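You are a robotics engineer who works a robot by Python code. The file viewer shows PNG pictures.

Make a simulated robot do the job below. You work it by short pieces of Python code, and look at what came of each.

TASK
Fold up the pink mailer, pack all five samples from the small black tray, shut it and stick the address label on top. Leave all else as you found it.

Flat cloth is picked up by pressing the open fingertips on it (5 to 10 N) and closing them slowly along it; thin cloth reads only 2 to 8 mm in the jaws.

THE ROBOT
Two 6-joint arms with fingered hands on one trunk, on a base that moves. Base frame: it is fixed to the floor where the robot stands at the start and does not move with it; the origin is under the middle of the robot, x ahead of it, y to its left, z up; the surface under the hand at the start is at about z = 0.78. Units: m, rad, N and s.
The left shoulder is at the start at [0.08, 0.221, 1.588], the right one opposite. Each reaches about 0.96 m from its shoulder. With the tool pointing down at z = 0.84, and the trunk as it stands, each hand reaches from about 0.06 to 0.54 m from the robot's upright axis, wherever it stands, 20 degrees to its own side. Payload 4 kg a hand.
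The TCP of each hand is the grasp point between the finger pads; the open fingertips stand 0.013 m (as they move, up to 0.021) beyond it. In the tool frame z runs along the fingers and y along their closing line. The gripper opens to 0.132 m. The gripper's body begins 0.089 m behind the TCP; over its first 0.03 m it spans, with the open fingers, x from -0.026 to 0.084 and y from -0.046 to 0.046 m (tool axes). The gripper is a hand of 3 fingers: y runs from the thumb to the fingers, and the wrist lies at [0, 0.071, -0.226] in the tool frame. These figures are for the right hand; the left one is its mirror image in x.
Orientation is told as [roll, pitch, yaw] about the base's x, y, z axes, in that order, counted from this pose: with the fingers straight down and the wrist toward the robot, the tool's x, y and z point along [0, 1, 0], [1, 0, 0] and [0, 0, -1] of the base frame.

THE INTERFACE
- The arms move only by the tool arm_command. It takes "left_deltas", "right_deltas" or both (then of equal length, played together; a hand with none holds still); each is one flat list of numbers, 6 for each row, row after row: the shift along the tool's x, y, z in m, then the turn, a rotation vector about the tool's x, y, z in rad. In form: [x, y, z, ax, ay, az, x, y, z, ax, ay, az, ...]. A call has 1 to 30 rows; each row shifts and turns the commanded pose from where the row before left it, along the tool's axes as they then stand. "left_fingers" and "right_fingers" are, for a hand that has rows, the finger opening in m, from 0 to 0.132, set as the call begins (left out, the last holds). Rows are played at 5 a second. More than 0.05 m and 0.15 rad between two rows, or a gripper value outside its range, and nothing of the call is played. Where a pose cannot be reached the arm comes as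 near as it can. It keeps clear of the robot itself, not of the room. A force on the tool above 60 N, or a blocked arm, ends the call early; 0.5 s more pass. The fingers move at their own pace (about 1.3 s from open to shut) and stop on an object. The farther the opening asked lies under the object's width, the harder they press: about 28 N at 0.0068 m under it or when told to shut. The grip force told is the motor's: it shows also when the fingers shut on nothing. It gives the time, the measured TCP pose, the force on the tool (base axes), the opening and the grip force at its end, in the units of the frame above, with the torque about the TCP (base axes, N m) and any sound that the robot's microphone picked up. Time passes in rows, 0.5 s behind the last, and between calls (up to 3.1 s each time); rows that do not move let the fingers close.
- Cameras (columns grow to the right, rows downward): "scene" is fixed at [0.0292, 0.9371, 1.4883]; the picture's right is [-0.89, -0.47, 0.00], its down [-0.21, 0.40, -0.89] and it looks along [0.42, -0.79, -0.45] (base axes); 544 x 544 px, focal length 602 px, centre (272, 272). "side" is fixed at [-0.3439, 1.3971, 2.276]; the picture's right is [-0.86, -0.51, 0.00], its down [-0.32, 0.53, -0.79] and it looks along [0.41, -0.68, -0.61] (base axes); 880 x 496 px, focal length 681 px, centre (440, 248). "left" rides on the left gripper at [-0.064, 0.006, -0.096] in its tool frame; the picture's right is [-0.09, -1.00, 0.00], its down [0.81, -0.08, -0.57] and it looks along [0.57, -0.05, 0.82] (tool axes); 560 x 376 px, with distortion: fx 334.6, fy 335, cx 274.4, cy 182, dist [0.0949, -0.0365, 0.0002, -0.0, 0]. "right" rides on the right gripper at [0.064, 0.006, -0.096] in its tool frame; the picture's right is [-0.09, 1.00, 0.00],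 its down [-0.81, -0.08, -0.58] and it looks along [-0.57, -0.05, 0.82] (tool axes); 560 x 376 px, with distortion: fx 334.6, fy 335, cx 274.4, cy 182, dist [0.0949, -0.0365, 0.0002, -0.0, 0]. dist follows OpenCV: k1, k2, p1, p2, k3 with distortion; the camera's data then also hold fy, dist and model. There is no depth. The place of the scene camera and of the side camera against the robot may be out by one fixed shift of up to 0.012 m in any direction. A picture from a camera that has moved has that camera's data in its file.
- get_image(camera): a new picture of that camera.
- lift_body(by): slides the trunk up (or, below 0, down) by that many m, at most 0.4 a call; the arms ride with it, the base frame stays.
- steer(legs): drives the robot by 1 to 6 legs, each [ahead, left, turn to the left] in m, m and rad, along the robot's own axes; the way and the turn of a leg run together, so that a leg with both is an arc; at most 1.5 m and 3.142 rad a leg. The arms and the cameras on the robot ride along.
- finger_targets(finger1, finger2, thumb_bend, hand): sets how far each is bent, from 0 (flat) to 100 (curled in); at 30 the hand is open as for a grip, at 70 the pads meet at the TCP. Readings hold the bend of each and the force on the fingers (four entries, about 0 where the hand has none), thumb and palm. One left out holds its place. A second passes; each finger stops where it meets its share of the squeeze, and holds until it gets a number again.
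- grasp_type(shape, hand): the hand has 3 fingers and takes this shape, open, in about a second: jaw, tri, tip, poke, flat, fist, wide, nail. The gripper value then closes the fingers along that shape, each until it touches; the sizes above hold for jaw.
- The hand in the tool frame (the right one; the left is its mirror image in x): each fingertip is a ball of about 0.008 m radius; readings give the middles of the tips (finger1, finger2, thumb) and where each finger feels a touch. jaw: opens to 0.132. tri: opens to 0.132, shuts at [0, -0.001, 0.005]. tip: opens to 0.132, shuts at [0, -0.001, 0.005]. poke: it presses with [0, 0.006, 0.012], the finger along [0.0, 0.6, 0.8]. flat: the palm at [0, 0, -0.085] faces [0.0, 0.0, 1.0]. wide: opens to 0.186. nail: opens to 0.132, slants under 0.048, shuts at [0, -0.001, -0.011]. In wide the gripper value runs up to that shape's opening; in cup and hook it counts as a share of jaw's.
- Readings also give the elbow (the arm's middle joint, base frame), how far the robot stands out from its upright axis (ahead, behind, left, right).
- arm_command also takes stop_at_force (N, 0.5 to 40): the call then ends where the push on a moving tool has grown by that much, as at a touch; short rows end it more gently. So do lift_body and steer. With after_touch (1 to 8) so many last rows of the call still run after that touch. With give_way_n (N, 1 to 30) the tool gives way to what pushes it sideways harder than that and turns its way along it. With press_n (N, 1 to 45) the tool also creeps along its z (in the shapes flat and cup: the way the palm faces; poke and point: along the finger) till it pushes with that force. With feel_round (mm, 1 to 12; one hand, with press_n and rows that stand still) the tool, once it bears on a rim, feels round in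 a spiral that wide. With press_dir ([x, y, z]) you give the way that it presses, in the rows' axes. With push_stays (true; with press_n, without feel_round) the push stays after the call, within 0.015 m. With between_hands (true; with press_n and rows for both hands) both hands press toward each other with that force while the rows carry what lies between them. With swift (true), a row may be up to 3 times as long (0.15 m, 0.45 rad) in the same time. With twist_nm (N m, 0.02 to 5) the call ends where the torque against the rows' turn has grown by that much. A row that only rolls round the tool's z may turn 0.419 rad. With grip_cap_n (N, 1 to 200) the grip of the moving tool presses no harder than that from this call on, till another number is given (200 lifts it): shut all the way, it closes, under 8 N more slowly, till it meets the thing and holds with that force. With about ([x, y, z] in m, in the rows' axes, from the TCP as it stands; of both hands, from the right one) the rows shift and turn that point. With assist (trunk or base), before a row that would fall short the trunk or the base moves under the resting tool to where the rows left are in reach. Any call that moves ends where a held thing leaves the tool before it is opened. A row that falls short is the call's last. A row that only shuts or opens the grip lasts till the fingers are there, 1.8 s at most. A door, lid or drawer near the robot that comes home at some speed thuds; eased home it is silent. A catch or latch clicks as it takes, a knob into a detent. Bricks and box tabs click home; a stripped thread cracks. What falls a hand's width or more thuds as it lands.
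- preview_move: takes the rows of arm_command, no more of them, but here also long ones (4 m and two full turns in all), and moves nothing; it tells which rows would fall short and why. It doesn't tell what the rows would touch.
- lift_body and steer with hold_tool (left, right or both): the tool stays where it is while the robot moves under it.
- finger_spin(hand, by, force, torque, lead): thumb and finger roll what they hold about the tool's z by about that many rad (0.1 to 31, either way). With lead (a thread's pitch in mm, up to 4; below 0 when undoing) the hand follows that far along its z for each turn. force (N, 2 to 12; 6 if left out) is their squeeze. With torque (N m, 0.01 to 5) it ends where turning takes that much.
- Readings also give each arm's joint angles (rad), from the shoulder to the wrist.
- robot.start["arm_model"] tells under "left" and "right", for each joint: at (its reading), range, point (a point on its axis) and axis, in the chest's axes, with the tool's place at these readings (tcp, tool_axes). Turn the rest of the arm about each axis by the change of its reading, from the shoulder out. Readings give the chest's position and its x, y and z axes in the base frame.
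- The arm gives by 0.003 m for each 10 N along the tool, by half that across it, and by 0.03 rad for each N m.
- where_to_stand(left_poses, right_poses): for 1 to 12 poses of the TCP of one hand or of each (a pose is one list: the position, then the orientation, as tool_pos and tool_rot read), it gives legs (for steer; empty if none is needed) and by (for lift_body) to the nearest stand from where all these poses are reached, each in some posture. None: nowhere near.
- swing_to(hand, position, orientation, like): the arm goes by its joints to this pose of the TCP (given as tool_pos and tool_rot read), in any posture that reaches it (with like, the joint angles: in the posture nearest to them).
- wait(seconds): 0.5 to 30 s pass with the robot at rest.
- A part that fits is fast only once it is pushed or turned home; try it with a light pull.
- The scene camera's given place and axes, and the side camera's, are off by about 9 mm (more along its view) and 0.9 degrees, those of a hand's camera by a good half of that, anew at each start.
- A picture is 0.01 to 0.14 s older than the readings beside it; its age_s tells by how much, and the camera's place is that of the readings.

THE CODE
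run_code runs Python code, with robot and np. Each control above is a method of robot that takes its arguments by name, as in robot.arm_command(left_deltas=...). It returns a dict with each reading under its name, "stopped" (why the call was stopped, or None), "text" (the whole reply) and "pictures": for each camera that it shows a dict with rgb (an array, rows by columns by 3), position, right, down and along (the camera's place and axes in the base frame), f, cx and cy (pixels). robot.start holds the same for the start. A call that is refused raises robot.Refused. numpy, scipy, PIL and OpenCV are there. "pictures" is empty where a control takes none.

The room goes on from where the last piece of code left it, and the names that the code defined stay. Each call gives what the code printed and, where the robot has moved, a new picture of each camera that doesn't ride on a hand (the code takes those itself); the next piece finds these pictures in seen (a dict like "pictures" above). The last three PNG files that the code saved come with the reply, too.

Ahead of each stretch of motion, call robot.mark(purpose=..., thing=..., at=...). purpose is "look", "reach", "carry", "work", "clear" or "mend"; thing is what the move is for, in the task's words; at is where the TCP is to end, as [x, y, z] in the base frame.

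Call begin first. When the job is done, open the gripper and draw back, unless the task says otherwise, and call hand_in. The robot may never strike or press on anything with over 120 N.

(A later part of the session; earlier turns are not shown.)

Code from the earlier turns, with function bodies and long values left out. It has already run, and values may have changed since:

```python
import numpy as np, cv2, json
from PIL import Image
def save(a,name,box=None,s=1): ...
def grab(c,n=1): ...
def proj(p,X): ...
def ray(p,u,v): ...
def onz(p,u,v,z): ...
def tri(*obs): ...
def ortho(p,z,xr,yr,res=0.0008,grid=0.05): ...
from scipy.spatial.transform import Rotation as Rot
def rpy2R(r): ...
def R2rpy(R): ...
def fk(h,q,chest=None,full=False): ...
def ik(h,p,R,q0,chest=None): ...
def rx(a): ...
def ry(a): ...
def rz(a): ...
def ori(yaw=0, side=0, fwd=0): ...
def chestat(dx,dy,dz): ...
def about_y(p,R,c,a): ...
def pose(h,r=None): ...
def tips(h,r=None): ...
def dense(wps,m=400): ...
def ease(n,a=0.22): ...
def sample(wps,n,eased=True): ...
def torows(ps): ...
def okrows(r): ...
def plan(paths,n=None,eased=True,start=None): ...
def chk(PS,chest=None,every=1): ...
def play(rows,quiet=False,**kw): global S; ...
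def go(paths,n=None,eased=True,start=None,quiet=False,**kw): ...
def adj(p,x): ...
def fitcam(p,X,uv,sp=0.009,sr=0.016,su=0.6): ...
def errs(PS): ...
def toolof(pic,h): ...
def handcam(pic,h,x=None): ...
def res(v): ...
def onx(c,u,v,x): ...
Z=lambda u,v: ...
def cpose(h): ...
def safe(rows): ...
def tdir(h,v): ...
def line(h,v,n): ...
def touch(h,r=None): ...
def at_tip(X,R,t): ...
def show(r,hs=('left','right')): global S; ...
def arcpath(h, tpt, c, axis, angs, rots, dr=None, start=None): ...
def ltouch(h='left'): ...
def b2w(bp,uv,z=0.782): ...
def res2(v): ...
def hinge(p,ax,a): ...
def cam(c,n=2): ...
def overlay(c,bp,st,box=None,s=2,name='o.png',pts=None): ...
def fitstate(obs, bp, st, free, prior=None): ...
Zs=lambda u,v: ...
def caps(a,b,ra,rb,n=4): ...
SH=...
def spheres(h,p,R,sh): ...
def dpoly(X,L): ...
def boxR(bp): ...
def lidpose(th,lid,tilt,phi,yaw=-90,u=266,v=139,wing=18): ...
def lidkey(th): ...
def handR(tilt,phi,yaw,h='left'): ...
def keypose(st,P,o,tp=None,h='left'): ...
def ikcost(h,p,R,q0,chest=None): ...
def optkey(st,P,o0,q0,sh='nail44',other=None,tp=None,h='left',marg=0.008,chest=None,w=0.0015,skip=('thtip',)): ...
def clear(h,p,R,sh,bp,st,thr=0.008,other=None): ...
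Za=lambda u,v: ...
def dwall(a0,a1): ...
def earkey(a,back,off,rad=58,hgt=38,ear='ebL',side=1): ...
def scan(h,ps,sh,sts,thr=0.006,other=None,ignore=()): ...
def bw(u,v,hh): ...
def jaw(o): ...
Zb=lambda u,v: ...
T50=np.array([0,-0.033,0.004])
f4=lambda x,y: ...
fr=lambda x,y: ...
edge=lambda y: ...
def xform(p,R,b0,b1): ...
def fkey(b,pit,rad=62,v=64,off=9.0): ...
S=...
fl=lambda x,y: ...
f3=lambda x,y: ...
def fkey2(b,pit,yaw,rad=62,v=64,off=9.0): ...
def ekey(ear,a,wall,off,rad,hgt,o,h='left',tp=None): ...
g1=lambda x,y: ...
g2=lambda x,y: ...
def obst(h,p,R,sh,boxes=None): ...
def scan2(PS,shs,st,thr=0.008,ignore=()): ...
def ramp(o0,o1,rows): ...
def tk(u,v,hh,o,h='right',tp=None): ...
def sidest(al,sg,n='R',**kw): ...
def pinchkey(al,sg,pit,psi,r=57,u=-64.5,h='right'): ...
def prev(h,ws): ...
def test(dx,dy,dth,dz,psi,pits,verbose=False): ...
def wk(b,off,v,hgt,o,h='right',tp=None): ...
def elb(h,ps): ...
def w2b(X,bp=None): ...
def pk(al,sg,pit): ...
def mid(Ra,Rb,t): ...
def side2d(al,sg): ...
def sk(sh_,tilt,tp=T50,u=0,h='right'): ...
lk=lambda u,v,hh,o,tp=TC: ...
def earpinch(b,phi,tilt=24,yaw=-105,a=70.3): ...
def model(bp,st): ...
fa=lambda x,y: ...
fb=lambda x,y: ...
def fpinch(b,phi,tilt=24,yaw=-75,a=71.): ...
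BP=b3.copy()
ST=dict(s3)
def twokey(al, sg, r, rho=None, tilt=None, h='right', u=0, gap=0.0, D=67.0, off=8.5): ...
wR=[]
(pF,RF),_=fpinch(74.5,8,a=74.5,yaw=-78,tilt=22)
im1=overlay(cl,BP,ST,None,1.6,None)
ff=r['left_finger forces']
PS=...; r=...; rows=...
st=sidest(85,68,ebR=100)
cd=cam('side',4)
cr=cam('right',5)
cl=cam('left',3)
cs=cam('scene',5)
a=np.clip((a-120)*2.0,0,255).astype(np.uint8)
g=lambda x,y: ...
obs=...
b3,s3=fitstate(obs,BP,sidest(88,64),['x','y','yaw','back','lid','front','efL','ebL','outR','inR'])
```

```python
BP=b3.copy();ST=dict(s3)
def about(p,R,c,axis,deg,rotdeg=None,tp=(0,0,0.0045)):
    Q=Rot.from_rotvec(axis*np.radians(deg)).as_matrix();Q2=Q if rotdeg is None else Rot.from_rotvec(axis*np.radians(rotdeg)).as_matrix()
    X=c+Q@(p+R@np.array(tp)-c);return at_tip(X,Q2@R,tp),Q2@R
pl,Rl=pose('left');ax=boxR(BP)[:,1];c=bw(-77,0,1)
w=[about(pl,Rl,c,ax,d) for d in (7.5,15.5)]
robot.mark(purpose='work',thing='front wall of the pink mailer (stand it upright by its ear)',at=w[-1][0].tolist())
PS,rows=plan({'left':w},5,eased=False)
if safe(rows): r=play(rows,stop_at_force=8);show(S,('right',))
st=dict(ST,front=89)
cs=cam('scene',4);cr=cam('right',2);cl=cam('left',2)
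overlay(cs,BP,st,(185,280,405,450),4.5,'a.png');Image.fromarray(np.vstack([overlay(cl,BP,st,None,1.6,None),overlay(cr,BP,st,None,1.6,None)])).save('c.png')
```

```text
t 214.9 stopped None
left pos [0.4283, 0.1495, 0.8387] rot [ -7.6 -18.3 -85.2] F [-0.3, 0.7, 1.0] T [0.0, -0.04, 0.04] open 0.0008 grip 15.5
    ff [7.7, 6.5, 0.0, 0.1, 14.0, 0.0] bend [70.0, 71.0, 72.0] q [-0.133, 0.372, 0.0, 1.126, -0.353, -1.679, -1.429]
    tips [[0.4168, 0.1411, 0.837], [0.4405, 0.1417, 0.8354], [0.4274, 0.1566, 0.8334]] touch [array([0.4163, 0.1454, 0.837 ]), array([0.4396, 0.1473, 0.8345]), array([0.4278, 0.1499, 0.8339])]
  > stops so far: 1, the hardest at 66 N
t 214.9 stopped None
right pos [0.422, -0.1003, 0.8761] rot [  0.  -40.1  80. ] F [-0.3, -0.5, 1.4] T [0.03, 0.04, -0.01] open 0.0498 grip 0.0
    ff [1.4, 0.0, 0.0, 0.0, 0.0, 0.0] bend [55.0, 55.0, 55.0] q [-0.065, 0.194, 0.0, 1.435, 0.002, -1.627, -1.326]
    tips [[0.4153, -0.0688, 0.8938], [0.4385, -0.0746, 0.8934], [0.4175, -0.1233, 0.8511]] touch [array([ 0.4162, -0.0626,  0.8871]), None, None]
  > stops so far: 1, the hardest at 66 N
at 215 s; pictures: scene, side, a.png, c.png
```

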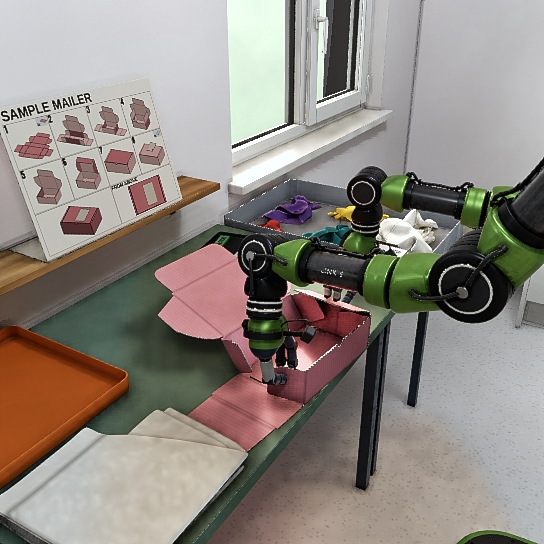

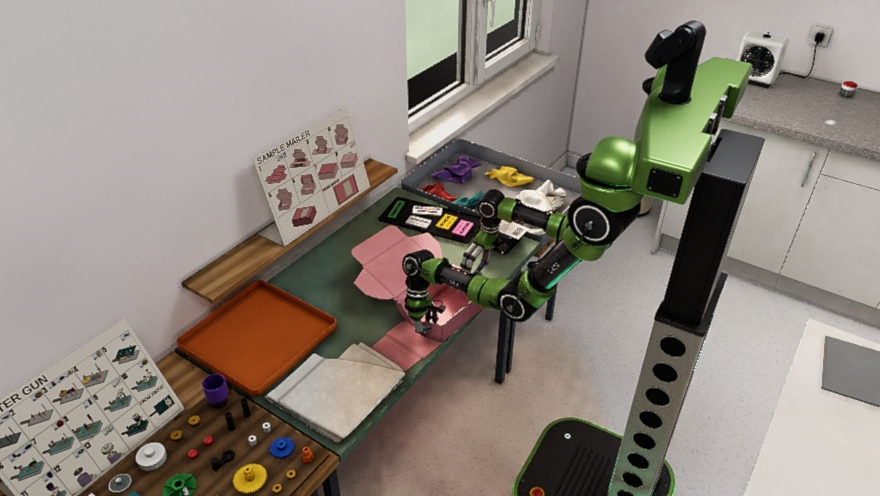

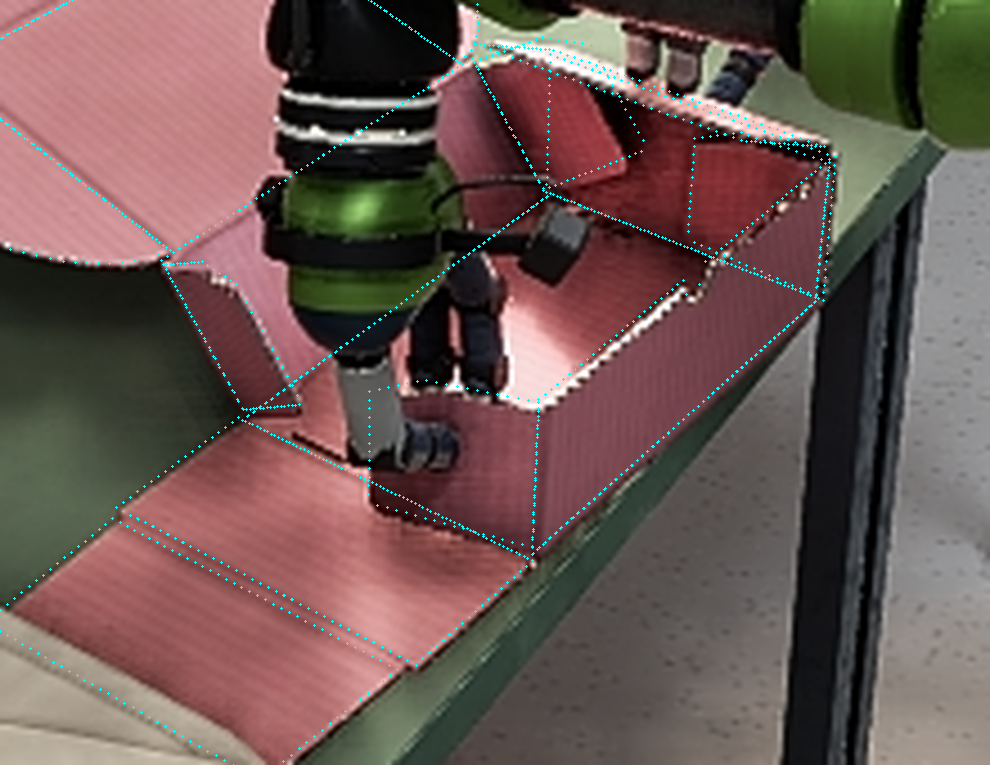

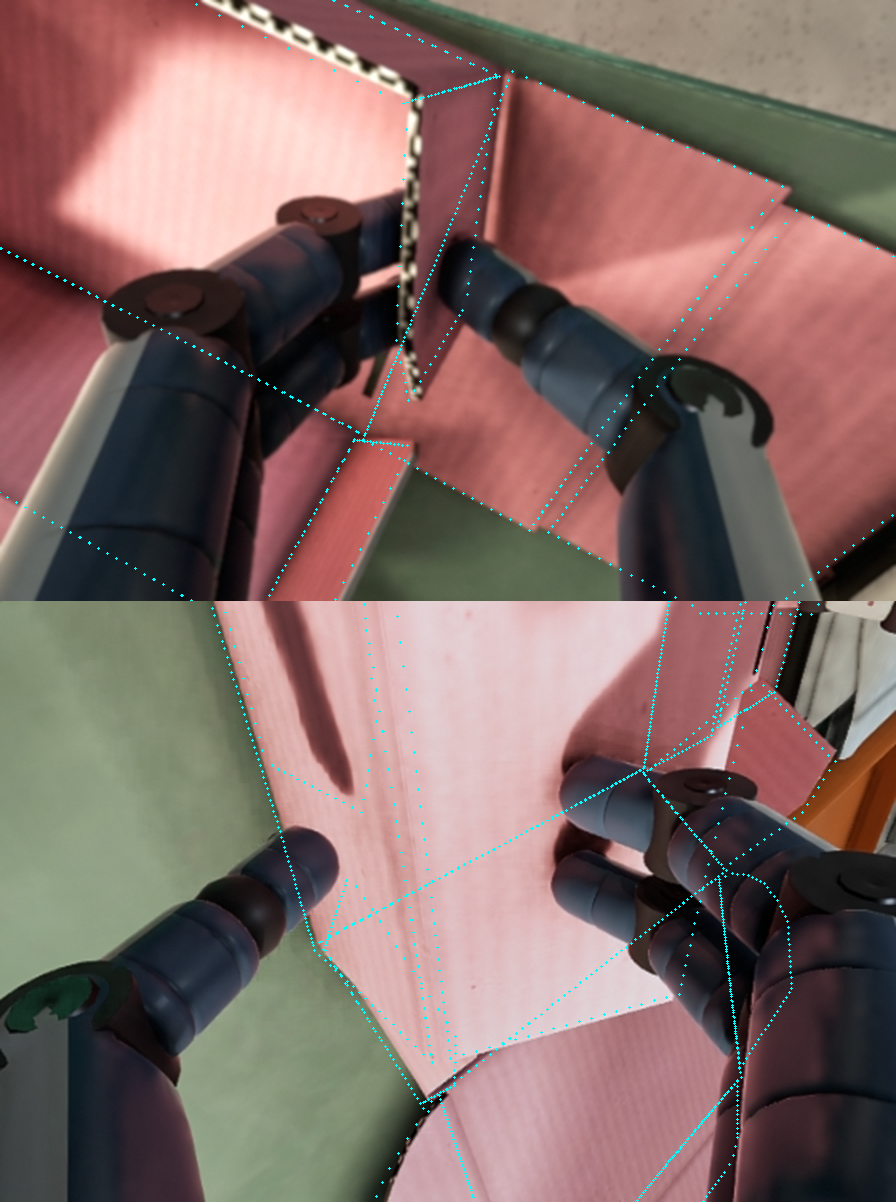

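```python
ST.update(front=86.,ebR=103.,efR=90.)
(pA,RA),_=earpinch(52.9,5,tilt=22,yaw=-103,a=70.6)
pl,Rl=pose('left');pm=(pl+pA)/2+boxR(BP)@np.array([0,0.006,0.008])
w=[(pm,mid(Rl,RA,0.5)),(pA,RA)]
PS,rows=plan({'left':w},8);scan2(PS,{'right':'jaw50','left':'jaw50'},ST,thr=0.008)
cB=bw(77,0,1);ax=boxR(BP)[:,1];wE=[about(pA,RA,cB,ax,-d,-d*0.62) for d in (12,23,34)]
print(elb('left',w+wE));print(prev('left',w+wE)[:120])
for d,(p,R) in zip((12,23,34),wE): print([x for x in clear('left',p,R,'jaw0',BP,dict(ST,back=52.9+d),thr=0.012,other=spheres('right',*pose('right'),'jaw50')) if x[1]!='ebL'])
q=S['left_joint angles'];print(np.round(ik('left',pA,RA,q)[0],2))
```

```text
near: {}
[(286.0, 199.0, -1.47), (334.0, 195.0, -1.18), (278.0, 202.0, -1.17), (237.0, 207.0, -1.08), (200.0, 212.0, -0.97)]
every row is in reach
left fingertips at the last pose, as now bent (base frame): [[0.492, 0.135, 0.832], [0.511, 0.126,
[]
[]
[]
[-0.11  0.66  0.    0.68 -0.3  -1.18 -1.76]
at 215 s; pictures: scene, side
```

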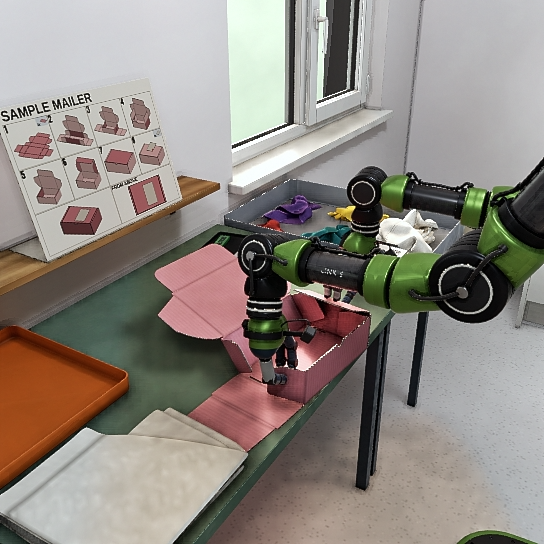

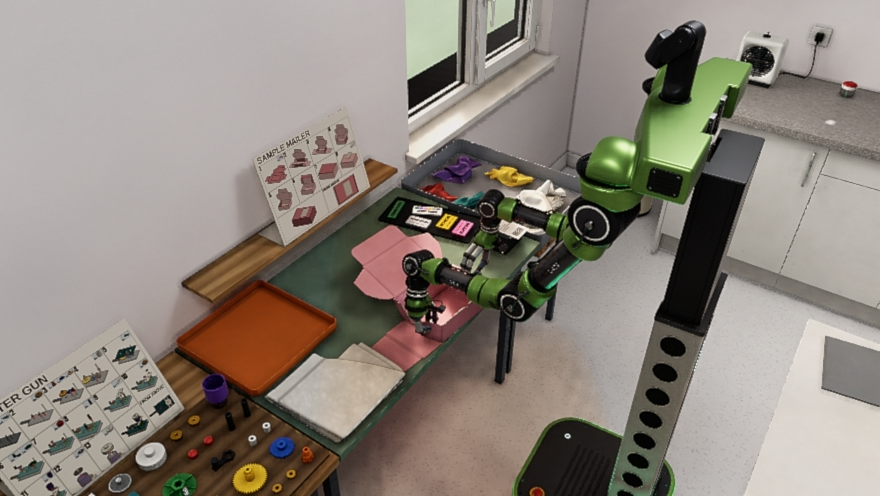

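```python
robot.mark(purpose='reach',thing='back left ear of the pink mailer',at=pA.tolist())
PS,rows=plan({'left':w},8);rows={'left':np.vstack([np.zeros((3,6)),rows['left']])}
r=play(rows,left_fingers=0.05);show(S,('right',))
cs=cam('scene',4);cr=cam('right',2);cl=cam('left',2)
overlay(cs,BP,ST,(185,280,405,450),4.5,'a.png');Image.fromarray(np.vstack([overlay(cl,BP,ST,None,1.6,None),overlay(cr,BP,ST,None,1.6,None)])).save('c.png')
```

```text
t 218.8 stopped None
left pos [0.5417, 0.1312, 0.8525] rot [   5.4  -22.2 -115.3] F [-0.7, 0.4, 0.1] T [-0.01, -0.02, 0.03] open 0.0504 grip 0.0
    ff [0.0, 0.0, 0.1, 0.1, 0.1, 0.0] bend [55.0, 55.0, 54.0] q [-0.11, 0.639, 0.0, 0.728, -0.29, -1.201, -1.773]
    tips [[0.5181, 0.1064, 0.8592], [0.5394, 0.097, 0.8615], [0.5551, 0.1577, 0.8358]] touch None
  > stops so far: 1, the hardest at 66 N
t 218.8 stopped None
right pos [0.4219, -0.1004, 0.8759] rot [  0.  -40.1  80. ] F [-0.7, -0.5, 1.0] T [0.03, -0.01, -0.01] open 0.0489 grip 0.1
    ff [1.2, 0.1, 0.0, 0.1, 0.0, 0.1] bend [55.0, 55.0, 55.0] q [-0.065, 0.192, 0.0, 1.436, 0.0, -1.627, -1.326]
    tips [[0.4152, -0.0708, 0.8932], [0.4392, -0.0739, 0.8929], [0.4174, -0.1234, 0.8509]] touch [array([ 0.4158, -0.0643,  0.8854]), None, None]
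  > stops so far: 1, the hardest at 66 N
at 219 s; pictures: scene, side, a.png, c.png
```

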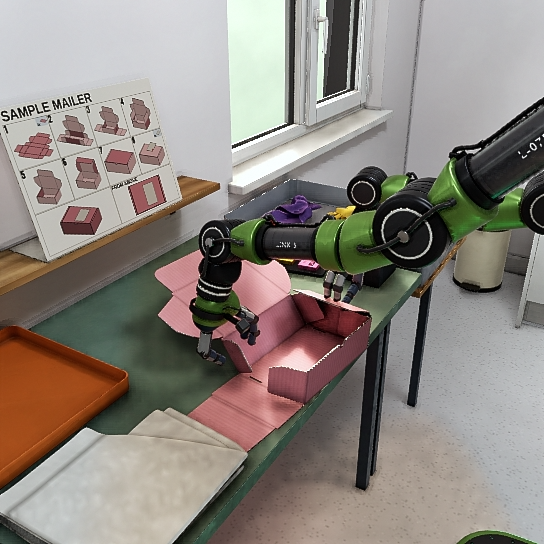

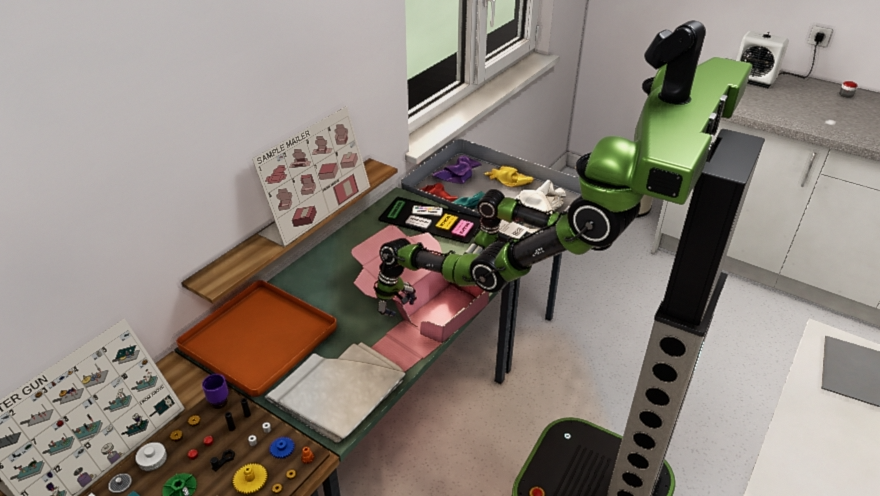

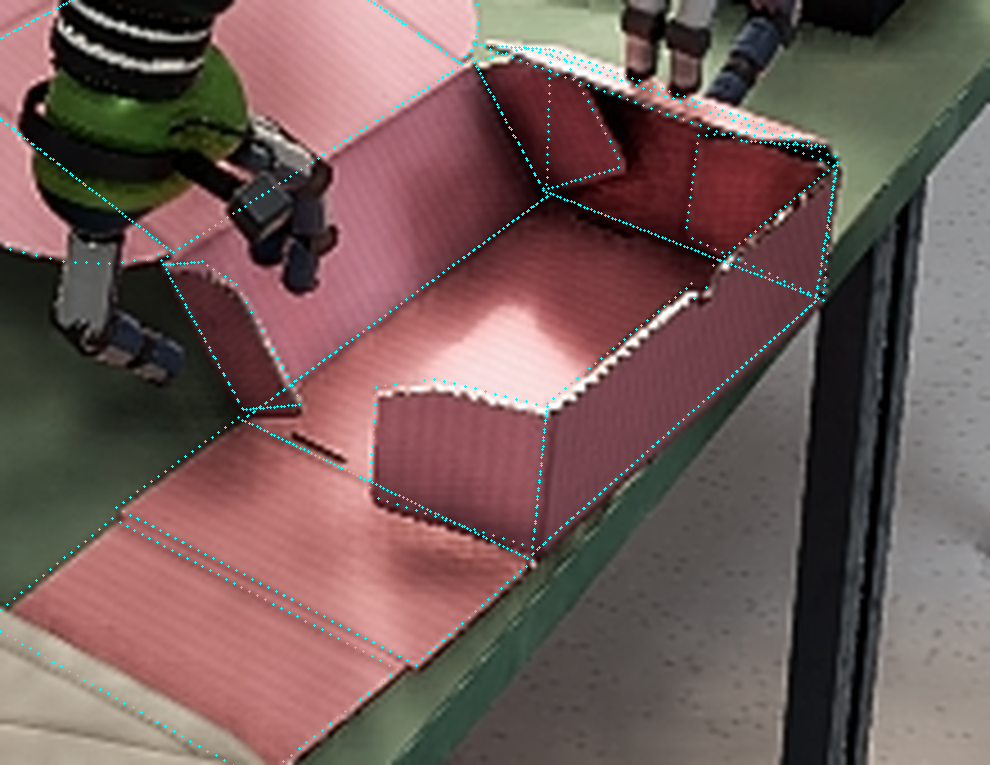

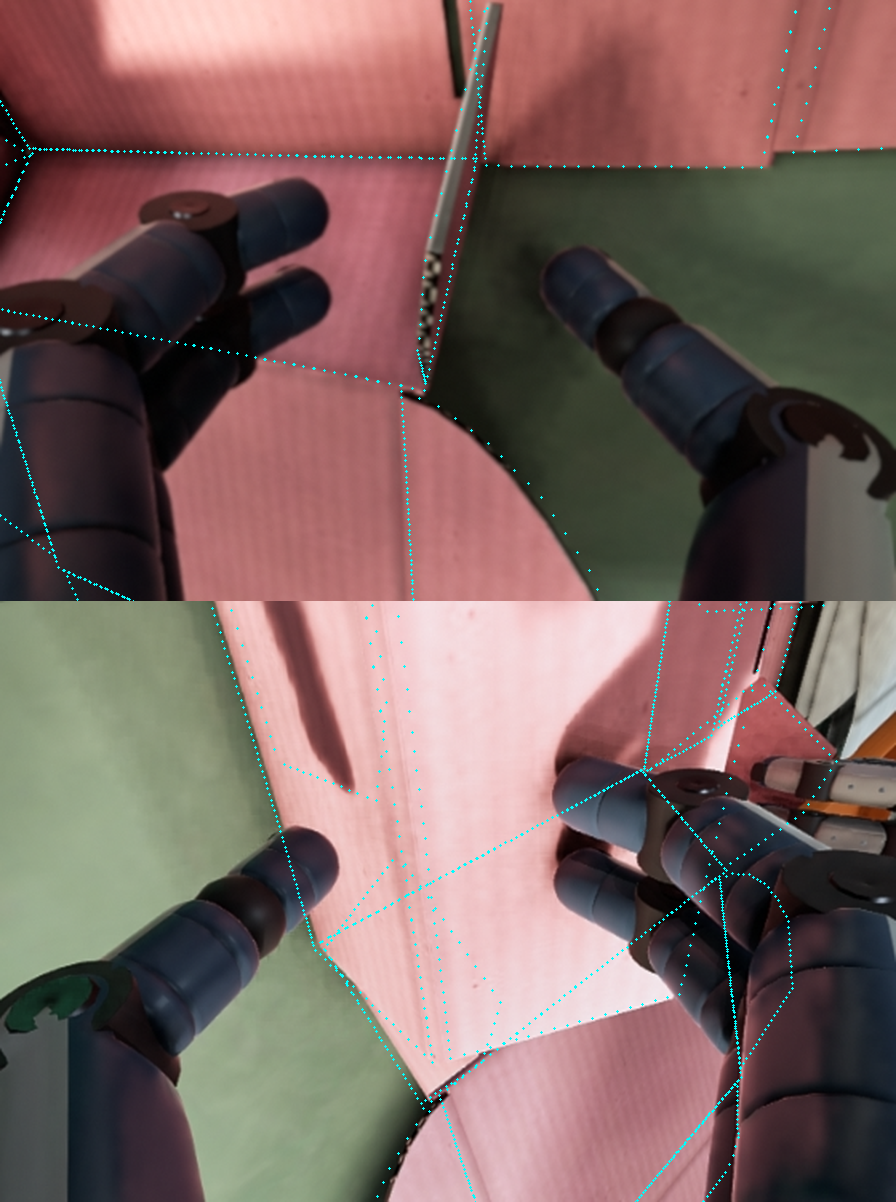

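```python
r=play({'left':np.zeros((6,6))},left_fingers=0.0,grip_cap_n=16)
ff=r['left_finger forces']
if ff[4]>8 and ff[0]>2 and ff[1]>2:
    pl,Rl=pose('left');wE=[about(pl,Rl,cB,ax,-d,-d*0.68) for d in (12,23,34)]
    robot.mark(purpose='work',thing='back wall of the pink mailer (stand it upright by its ear)',at=wE[-1][0].tolist())
    PS,rows=plan({'left':wE},8,eased=False)
    if safe(rows): r=play(rows,stop_at_force=9);show(S,('right',))
st=dict(ST,back=87,ebR=90)
cs=cam('scene',4);cr=cam('right',2);cl=cam('left',2)
overlay(cs,BP,st,(165,200,415,450),3.8,'a.png');Image.fromarray(np.vstack([overlay(cl,BP,st,None,1.6,None),overlay(cr,BP,st,None,1.6,None)])).save('c.png')
```

```text
t 222.3 stopped None
left pos [0.5419, 0.1314, 0.8523] rot [   5.4  -22.2 -115.3] F [-0.3, -0.3, 0.3] T [0.04, 0.01, 0.0] open 0.0015 grip 16.1
    ff [7.4, 6.3, 0.1, 0.1, 13.8, 0.1] bend [71.0, 71.0, 69.0] q [-0.11, 0.639, 0.0, 0.728, -0.29, -1.199, -1.772]
    tips [[0.5286, 0.1301, 0.8483], [0.5499, 0.1194, 0.8528], [0.545, 0.1377, 0.8461]] touch [array([0.5324, 0.1348, 0.8472]), array([0.5525, 0.1247, 0.8504]), array([0.5421, 0.1321, 0.8477])]
  > stops so far: 1, the hardest at 66 N
t 224.7 stopped None
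left pos [0.5038, 0.1393, 0.8403] rot [  28.8  -14.5 -122.8] F [1.4, -1.7, 2.4] T [0.0, -0.08, -0.08] open 0.0021 grip 16.1
    ff [7.2, 7.7, 0.0, 0.0, 14.4, 0.0] bend [71.0, 71.0, 69.0] q [-0.087, 0.206, 0.0, 1.292, -0.288, -0.927, -1.712]
    tips [[0.4931, 0.1376, 0.8315], [0.5106, 0.1271, 0.8436], [0.5091, 0.1452, 0.8354]] touch [array([0.4957, 0.1425, 0.8315]), array([0.5137, 0.1314, 0.8441]), array([0.5065, 0.1394, 0.8359])]
  > stops so far: 1, the hardest at 66 N
t 224.7 stopped None
right pos [0.4218, -0.1004, 0.8759] rot [  0.  -40.1  80. ] F [-0.2, -0.4, 0.8] T [0.01, 0.01, 0.04] open 0.0497 grip 0.0
    ff [1.1, 0.0, 0.1, 0.0, 0.0, 0.0] bend [55.0, 55.0, 55.0] q [-0.065, 0.195, 0.0, 1.433, 0.0, -1.627, -1.326]
    tips [[0.4153, -0.0698, 0.893], [0.4385, -0.0742, 0.8929], [0.4173, -0.1234, 0.8509]] touch [array([ 0.4138, -0.0643,  0.8857]), None, None]
  > stops so far: 1, the hardest at 66 N
at 225 s; pictures: scene, side, a.png, c.png
```

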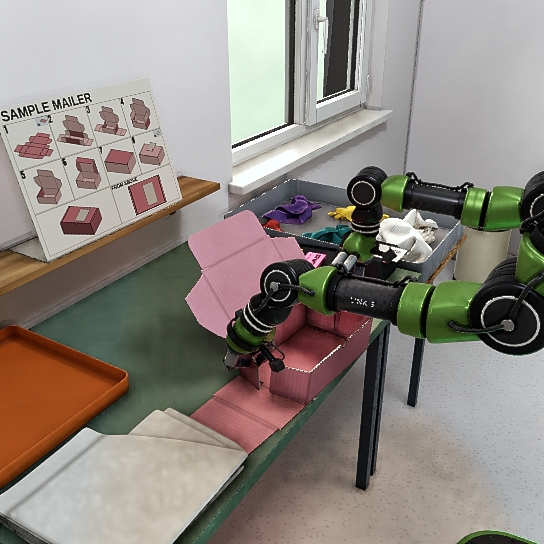

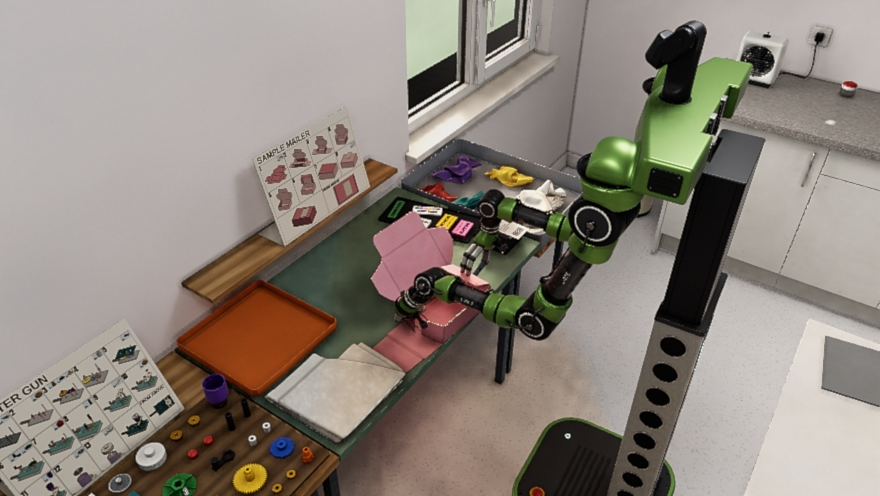

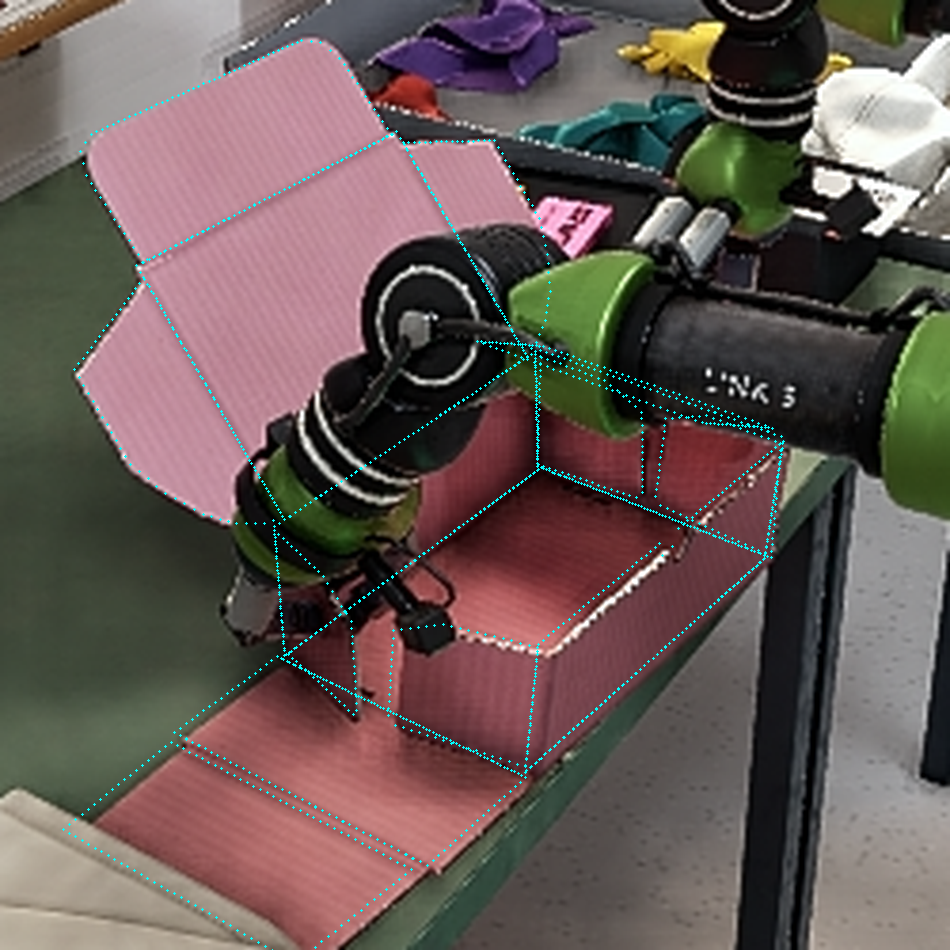

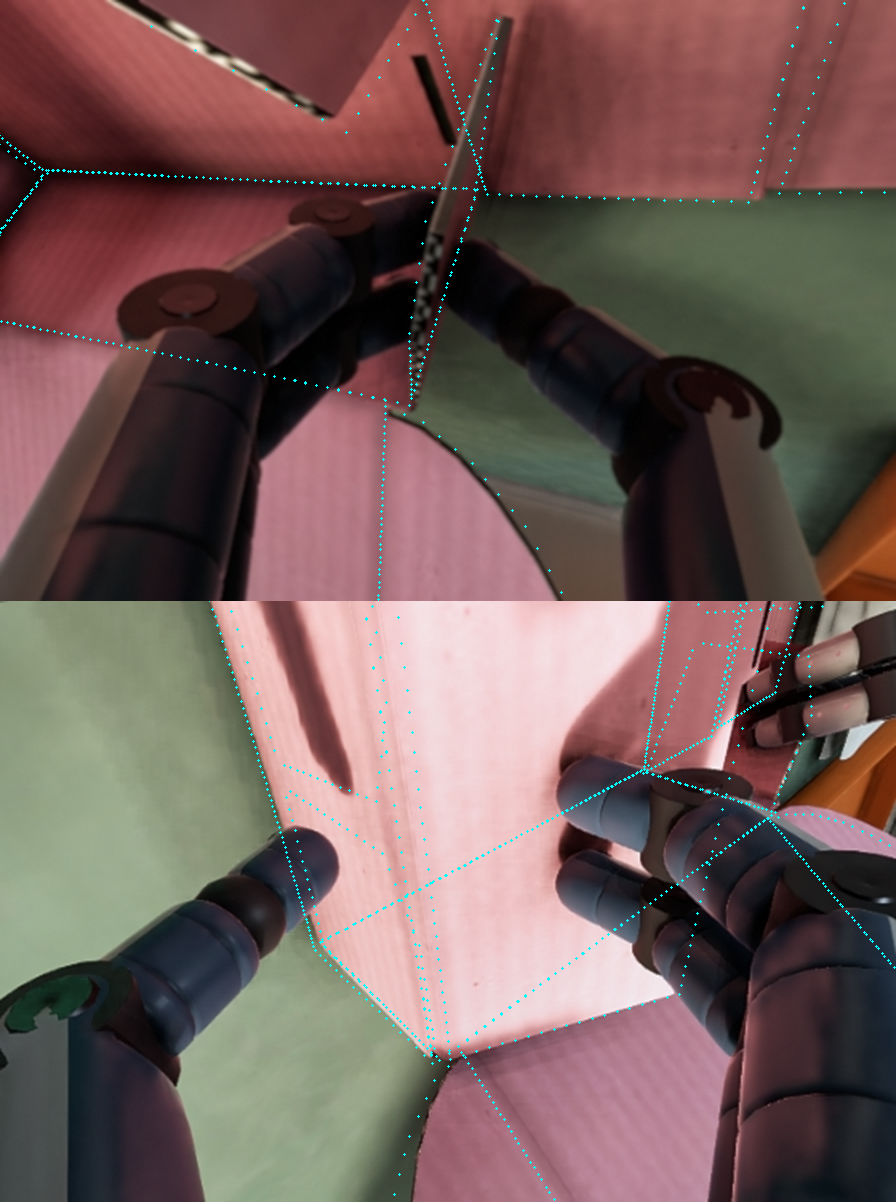

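```python
ST.update(back=87.,ebR=90.,front=85.)
BP=BP+np.array([-0.0015,0.001,0])
print([w2b(t) for t in tips('right')])
def rollkey(al,sg,rho,h='right',u=0.,D=67.,off=9.5):
    o,i,_=side2d(al,sg);T=o(rho,off);rr=np.linspace(15,74,600);d=np.array([np.linalg.norm(i(x,off)-T) for x in rr])-D
    k=np.argmin(abs(d));F=i(rr[k],off);tilt=np.degrees(np.arctan2(F[1]-T[1],T[0]-F[0]))
    return sk(T,tilt,T50,u,h),round(tilt,1),round(rr[k],1),round(d[k],1)
othL=spheres('left',*pose('left'),'jaw0');wr=[]
for al,sg,rho in [(87,78,66),(88.5,95,62),(89,112,56),(89,126,50),(89,136,46)]:
    (p,R),t,r_,e=rollkey(al,sg,rho);wr.append((p,R))
    print((al,sg,rho),'tilt',t,'r',r_,e,clear('right',p,R,'jaw50',BP,sidest(al,sg),thr=0.006,other=othL))
print(elb('right',wr));print(prev('right',wr)[:100])
```

```text
[array([-11.2, -89.6, 113. ]), array([ 12.4, -89.8, 112.9]), array([   0.2, -142. ,   70.9])]
(87, 78, 66) tilt 36.3 r 45.3 -0.0 [('thtip', 'outR', 0.5), ('f2tip', 'inR', -0.8), ('f1tip', 'inR', -0.8)]
(88.5, 95, 62) tilt 25.1 r 46.4 -0.0 [('thtip', 'outR', 0.5), ('f2tip', 'inR', -0.8), ('f1tip', 'inR', -0.8)]
(89, 112, 56) tilt 15.4 r 50.1 -0.0 [('thtip', 'outR', 0.5), ('f2tip', 'inR', -0.9), ('f1tip', 'inR', -0.9)]
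(89, 126, 50) tilt 6.4 r 56.7 0.0 [('thtip', 'ebR', 5.9), ('thtip', 'outR', 0.5), ('f2tip', 'inR', -0.9), ('f1tip', 'inR', -0.9)]
(89, 136, 46) tilt -2.5 r 64.1 -0.0 [('thtip', 'ebR', 5.7), ('th', 'outR', 4.1), ('thtip', 'outR', 0.5), ('f2tip', 'inR', -0.9), ('f1tip', 'inR', -0.9)]
[(194.0, -205.0, -1.63), (209.0, -189.0, -1.7), (226.0, -172.0, -1.74), (244.0, -154.0, -1.77), (267.0, -132.0, -1.79)]
every row is in reach
right fingertips at the last pose, as now bent (base frame): [[0.419, -0.044,
at 225 s; pictures: scene, side
```

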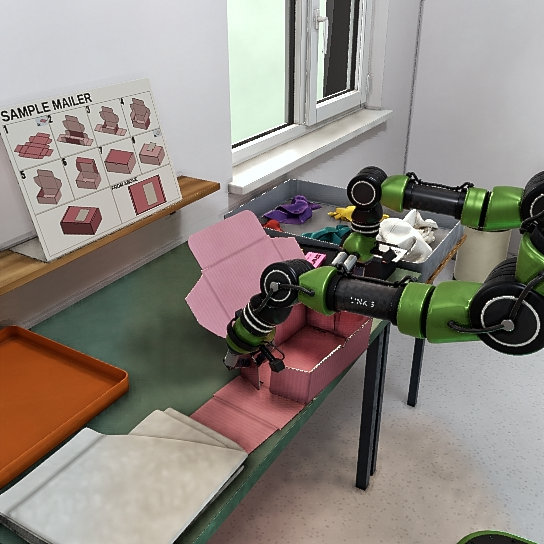

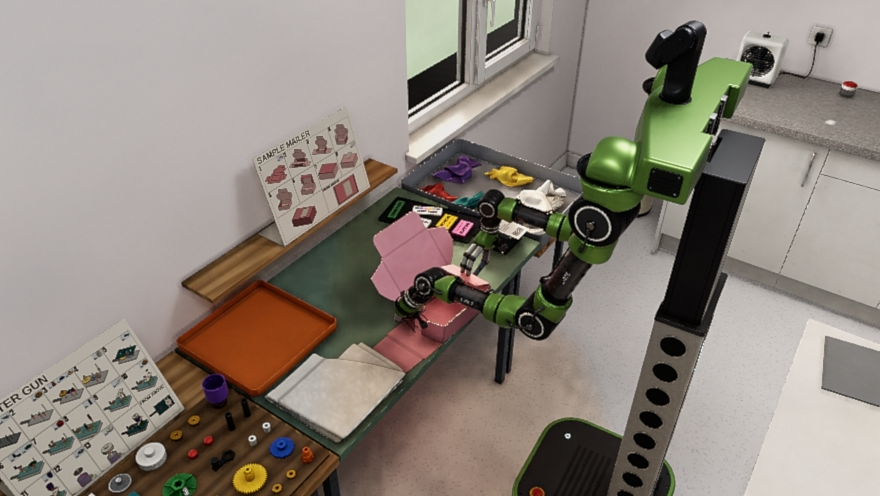

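```python
robot.mark(purpose='work',thing='right inner wall of the pink mailer (roll it over the ears)',at=wr[-1][0].tolist())
PS,rows=plan({'right':wr},12,eased=False);r=play(rows,stop_at_force=9);show(S,('left',))
print([w2b(t) for t in tips('right')])
st=sidest(89,136)
cs=cam('scene',4);cr=cam('right',2);cl=cam('left',2)
overlay(cs,BP,st,(230,260,400,430),5.5,'a.png');Image.fromarray(np.vstack([overlay(cl,BP,st,None,1.6,None),overlay(cr,BP,st,None,1.6,None)])).save('c.png')
```

```text
t 228.1 stopped None
right pos [0.4244, -0.0771, 0.8289] rot [ 0.3  2.5 79.7] F [0.4, 1.0, 2.0] T [0.05, 0.01, 0.0] open 0.0497 grip 0.0
    ff [0.3, 1.2, 0.0, 0.1, 0.0, 0.0] bend [55.0, 55.0, 55.0] q [-0.424, 0.482, 0.0, 0.887, -0.606, -1.805, -0.974]
    tips [[0.4187, -0.0425, 0.8232], [0.4419, -0.0471, 0.8219], [0.4178, -0.1106, 0.8264]] touch [None, array([ 0.4408, -0.0513,  0.8174]), None]
  > stops so far: 1, the hardest at 66 N
t 228.1 stopped None
left pos [0.5036, 0.1397, 0.8401] rot [  28.7  -14.6 -122.8] F [1.6, -1.0, 3.7] T [-0.04, -0.13, -0.01] open 0.0021 grip 15.4
    ff [7.7, 7.6, 0.0, 0.1, 14.7, 0.1] bend [71.0, 71.0, 69.0] q [-0.087, 0.204, 0.0, 1.293, -0.288, -0.93, -1.714]
    tips [[0.4929, 0.138, 0.8313], [0.5104, 0.1275, 0.8434], [0.5089, 0.1455, 0.8352]] touch [array([0.4968, 0.1425, 0.8315]), array([0.5135, 0.1317, 0.8441]), array([0.5054, 0.1402, 0.8351])]
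  > stops so far: 1, the hardest at 66 N
[array([-12.7, -62.1,  43.2]), array([ 11. , -62.5,  41.9]), array([  -1.6, -129.3,   46.4])]
at 228 s; pictures: scene, side, a.png, c.png
```

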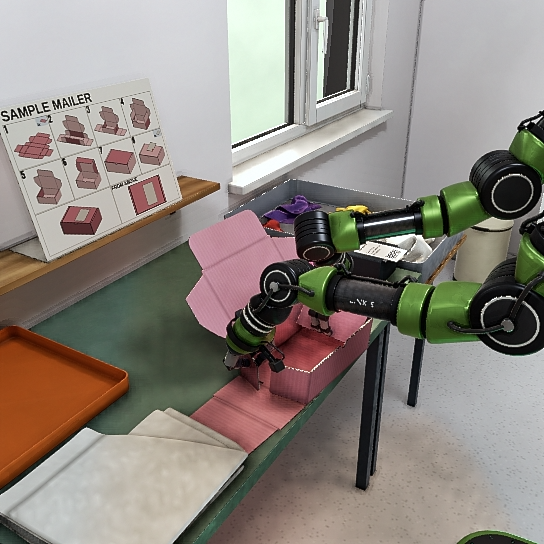

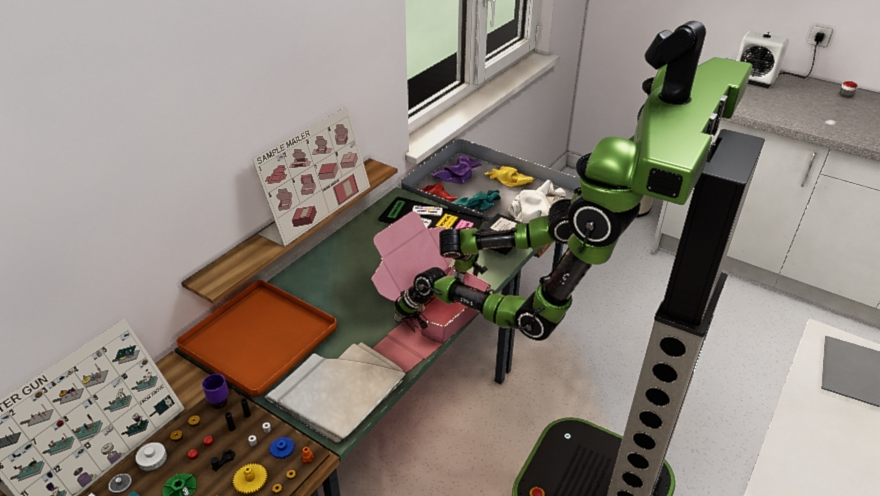

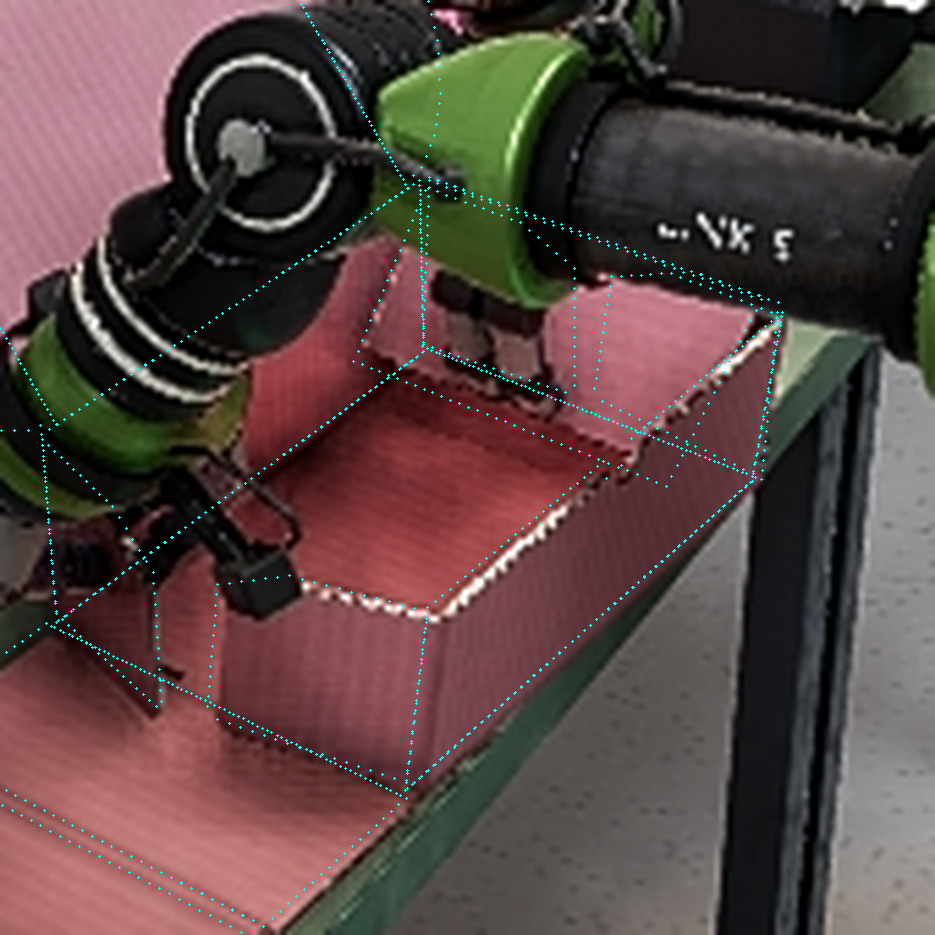

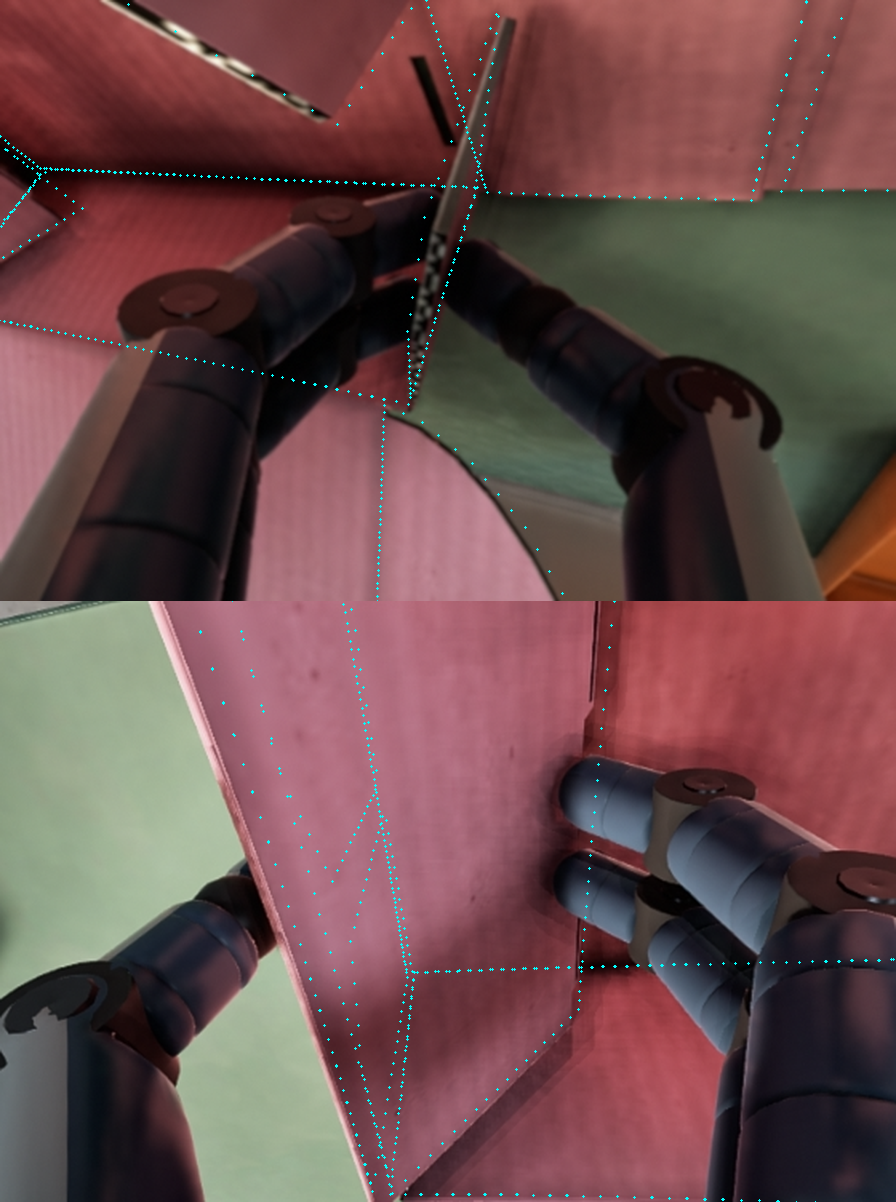

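```python
robot.mark(purpose='work',thing='right inner wall of the pink mailer (press it out against the ears)',at=pose('right')[0].tolist())
r=robot.finger_targets(finger1=82,finger2=82,hand='right');show(r,('right',))
r=robot.wait(seconds=1.0);show(r)
print([w2b(t) for t in tips('right')])
st=sidest(89,180)
cs=cam('scene',4);cr=cam('right',2);cl=cam('left',2)
overlay(cs,BP,st,(230,260,400,430),5.5,'a.png');Image.fromarray(np.vstack([overlay(cl,BP,st,None,1.6,None),overlay(cr,BP,st,None,1.6,None)])).save('c.png')
```

```text
t 229.5 stopped None
right pos [0.4242, -0.0768, 0.8302] rot [ 0.3  2.6 79.7] F [1.8, 3.1, 0.0] T [-0.03, -0.02, -0.02] open 0.0224 grip 5.7
    ff [7.0, 0.1, 0.0, 0.0, 4.7, 0.1] bend [79.0, 62.0, 53.0] q [-0.426, 0.485, 0.0, 0.881, -0.606, -1.805, -0.972]
    tips [[0.4116, -0.0785, 0.8383], [0.4397, -0.0596, 0.8223], [0.417, -0.1145, 0.8271]] touch [array([ 0.4159, -0.0848,  0.8305]), None, array([ 0.418 , -0.1073,  0.8277])]
  > stops so far: 1, the hardest at 66 N
t 230.6 stopped None
left pos [0.5018, 0.1397, 0.8406] rot [  28.8  -14.7 -122.9] F [-2.3, -1.9, 3.6] T [-0.06, -0.06, -0.08] open 0.0025 grip 16.5
    ff [7.1, 10.0, 0.0, 0.0, 14.7, 0.0] bend [72.0, 70.0, 69.0] q [-0.087, 0.204, 0.0, 1.293, -0.284, -0.93, -1.717]
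    tips [[0.4911, 0.1388, 0.8313], [0.5091, 0.1261, 0.8441], [0.5071, 0.1455, 0.8356]] touch [array([0.4957, 0.1442, 0.832 ]), array([0.5125, 0.1307, 0.8448]), array([0.5042, 0.1414, 0.8373])]
right pos [0.4242, -0.0768, 0.8303] rot [ 0.3  2.6 79.8] F [1.9, 3.1, 0.1] T [-0.06, 0.0, 0.01] open 0.0218 grip 6.9
    ff [8.2, 0.0, 0.1, 0.2, 5.6, 0.0] bend [80.0, 62.0, 52.0] q [-0.426, 0.487, 0.0, 0.88, -0.606, -1.805, -0.97]
    tips [[0.4106, -0.081, 0.841], [0.4397, -0.0596, 0.8224], [0.417, -0.1164, 0.8269]] touch [array([ 0.4157, -0.0875,  0.8336]), None, array([ 0.4181, -0.1096,  0.8277])]
  > stops so far: 1, the hardest at 66 N
[array([ -13.9, -101.4,   61. ]), array([ 11. , -75.2,  42.4]), array([  -1.3, -135.2,   46.9])]
at 231 s; pictures: scene, side, a.png, c.png
```

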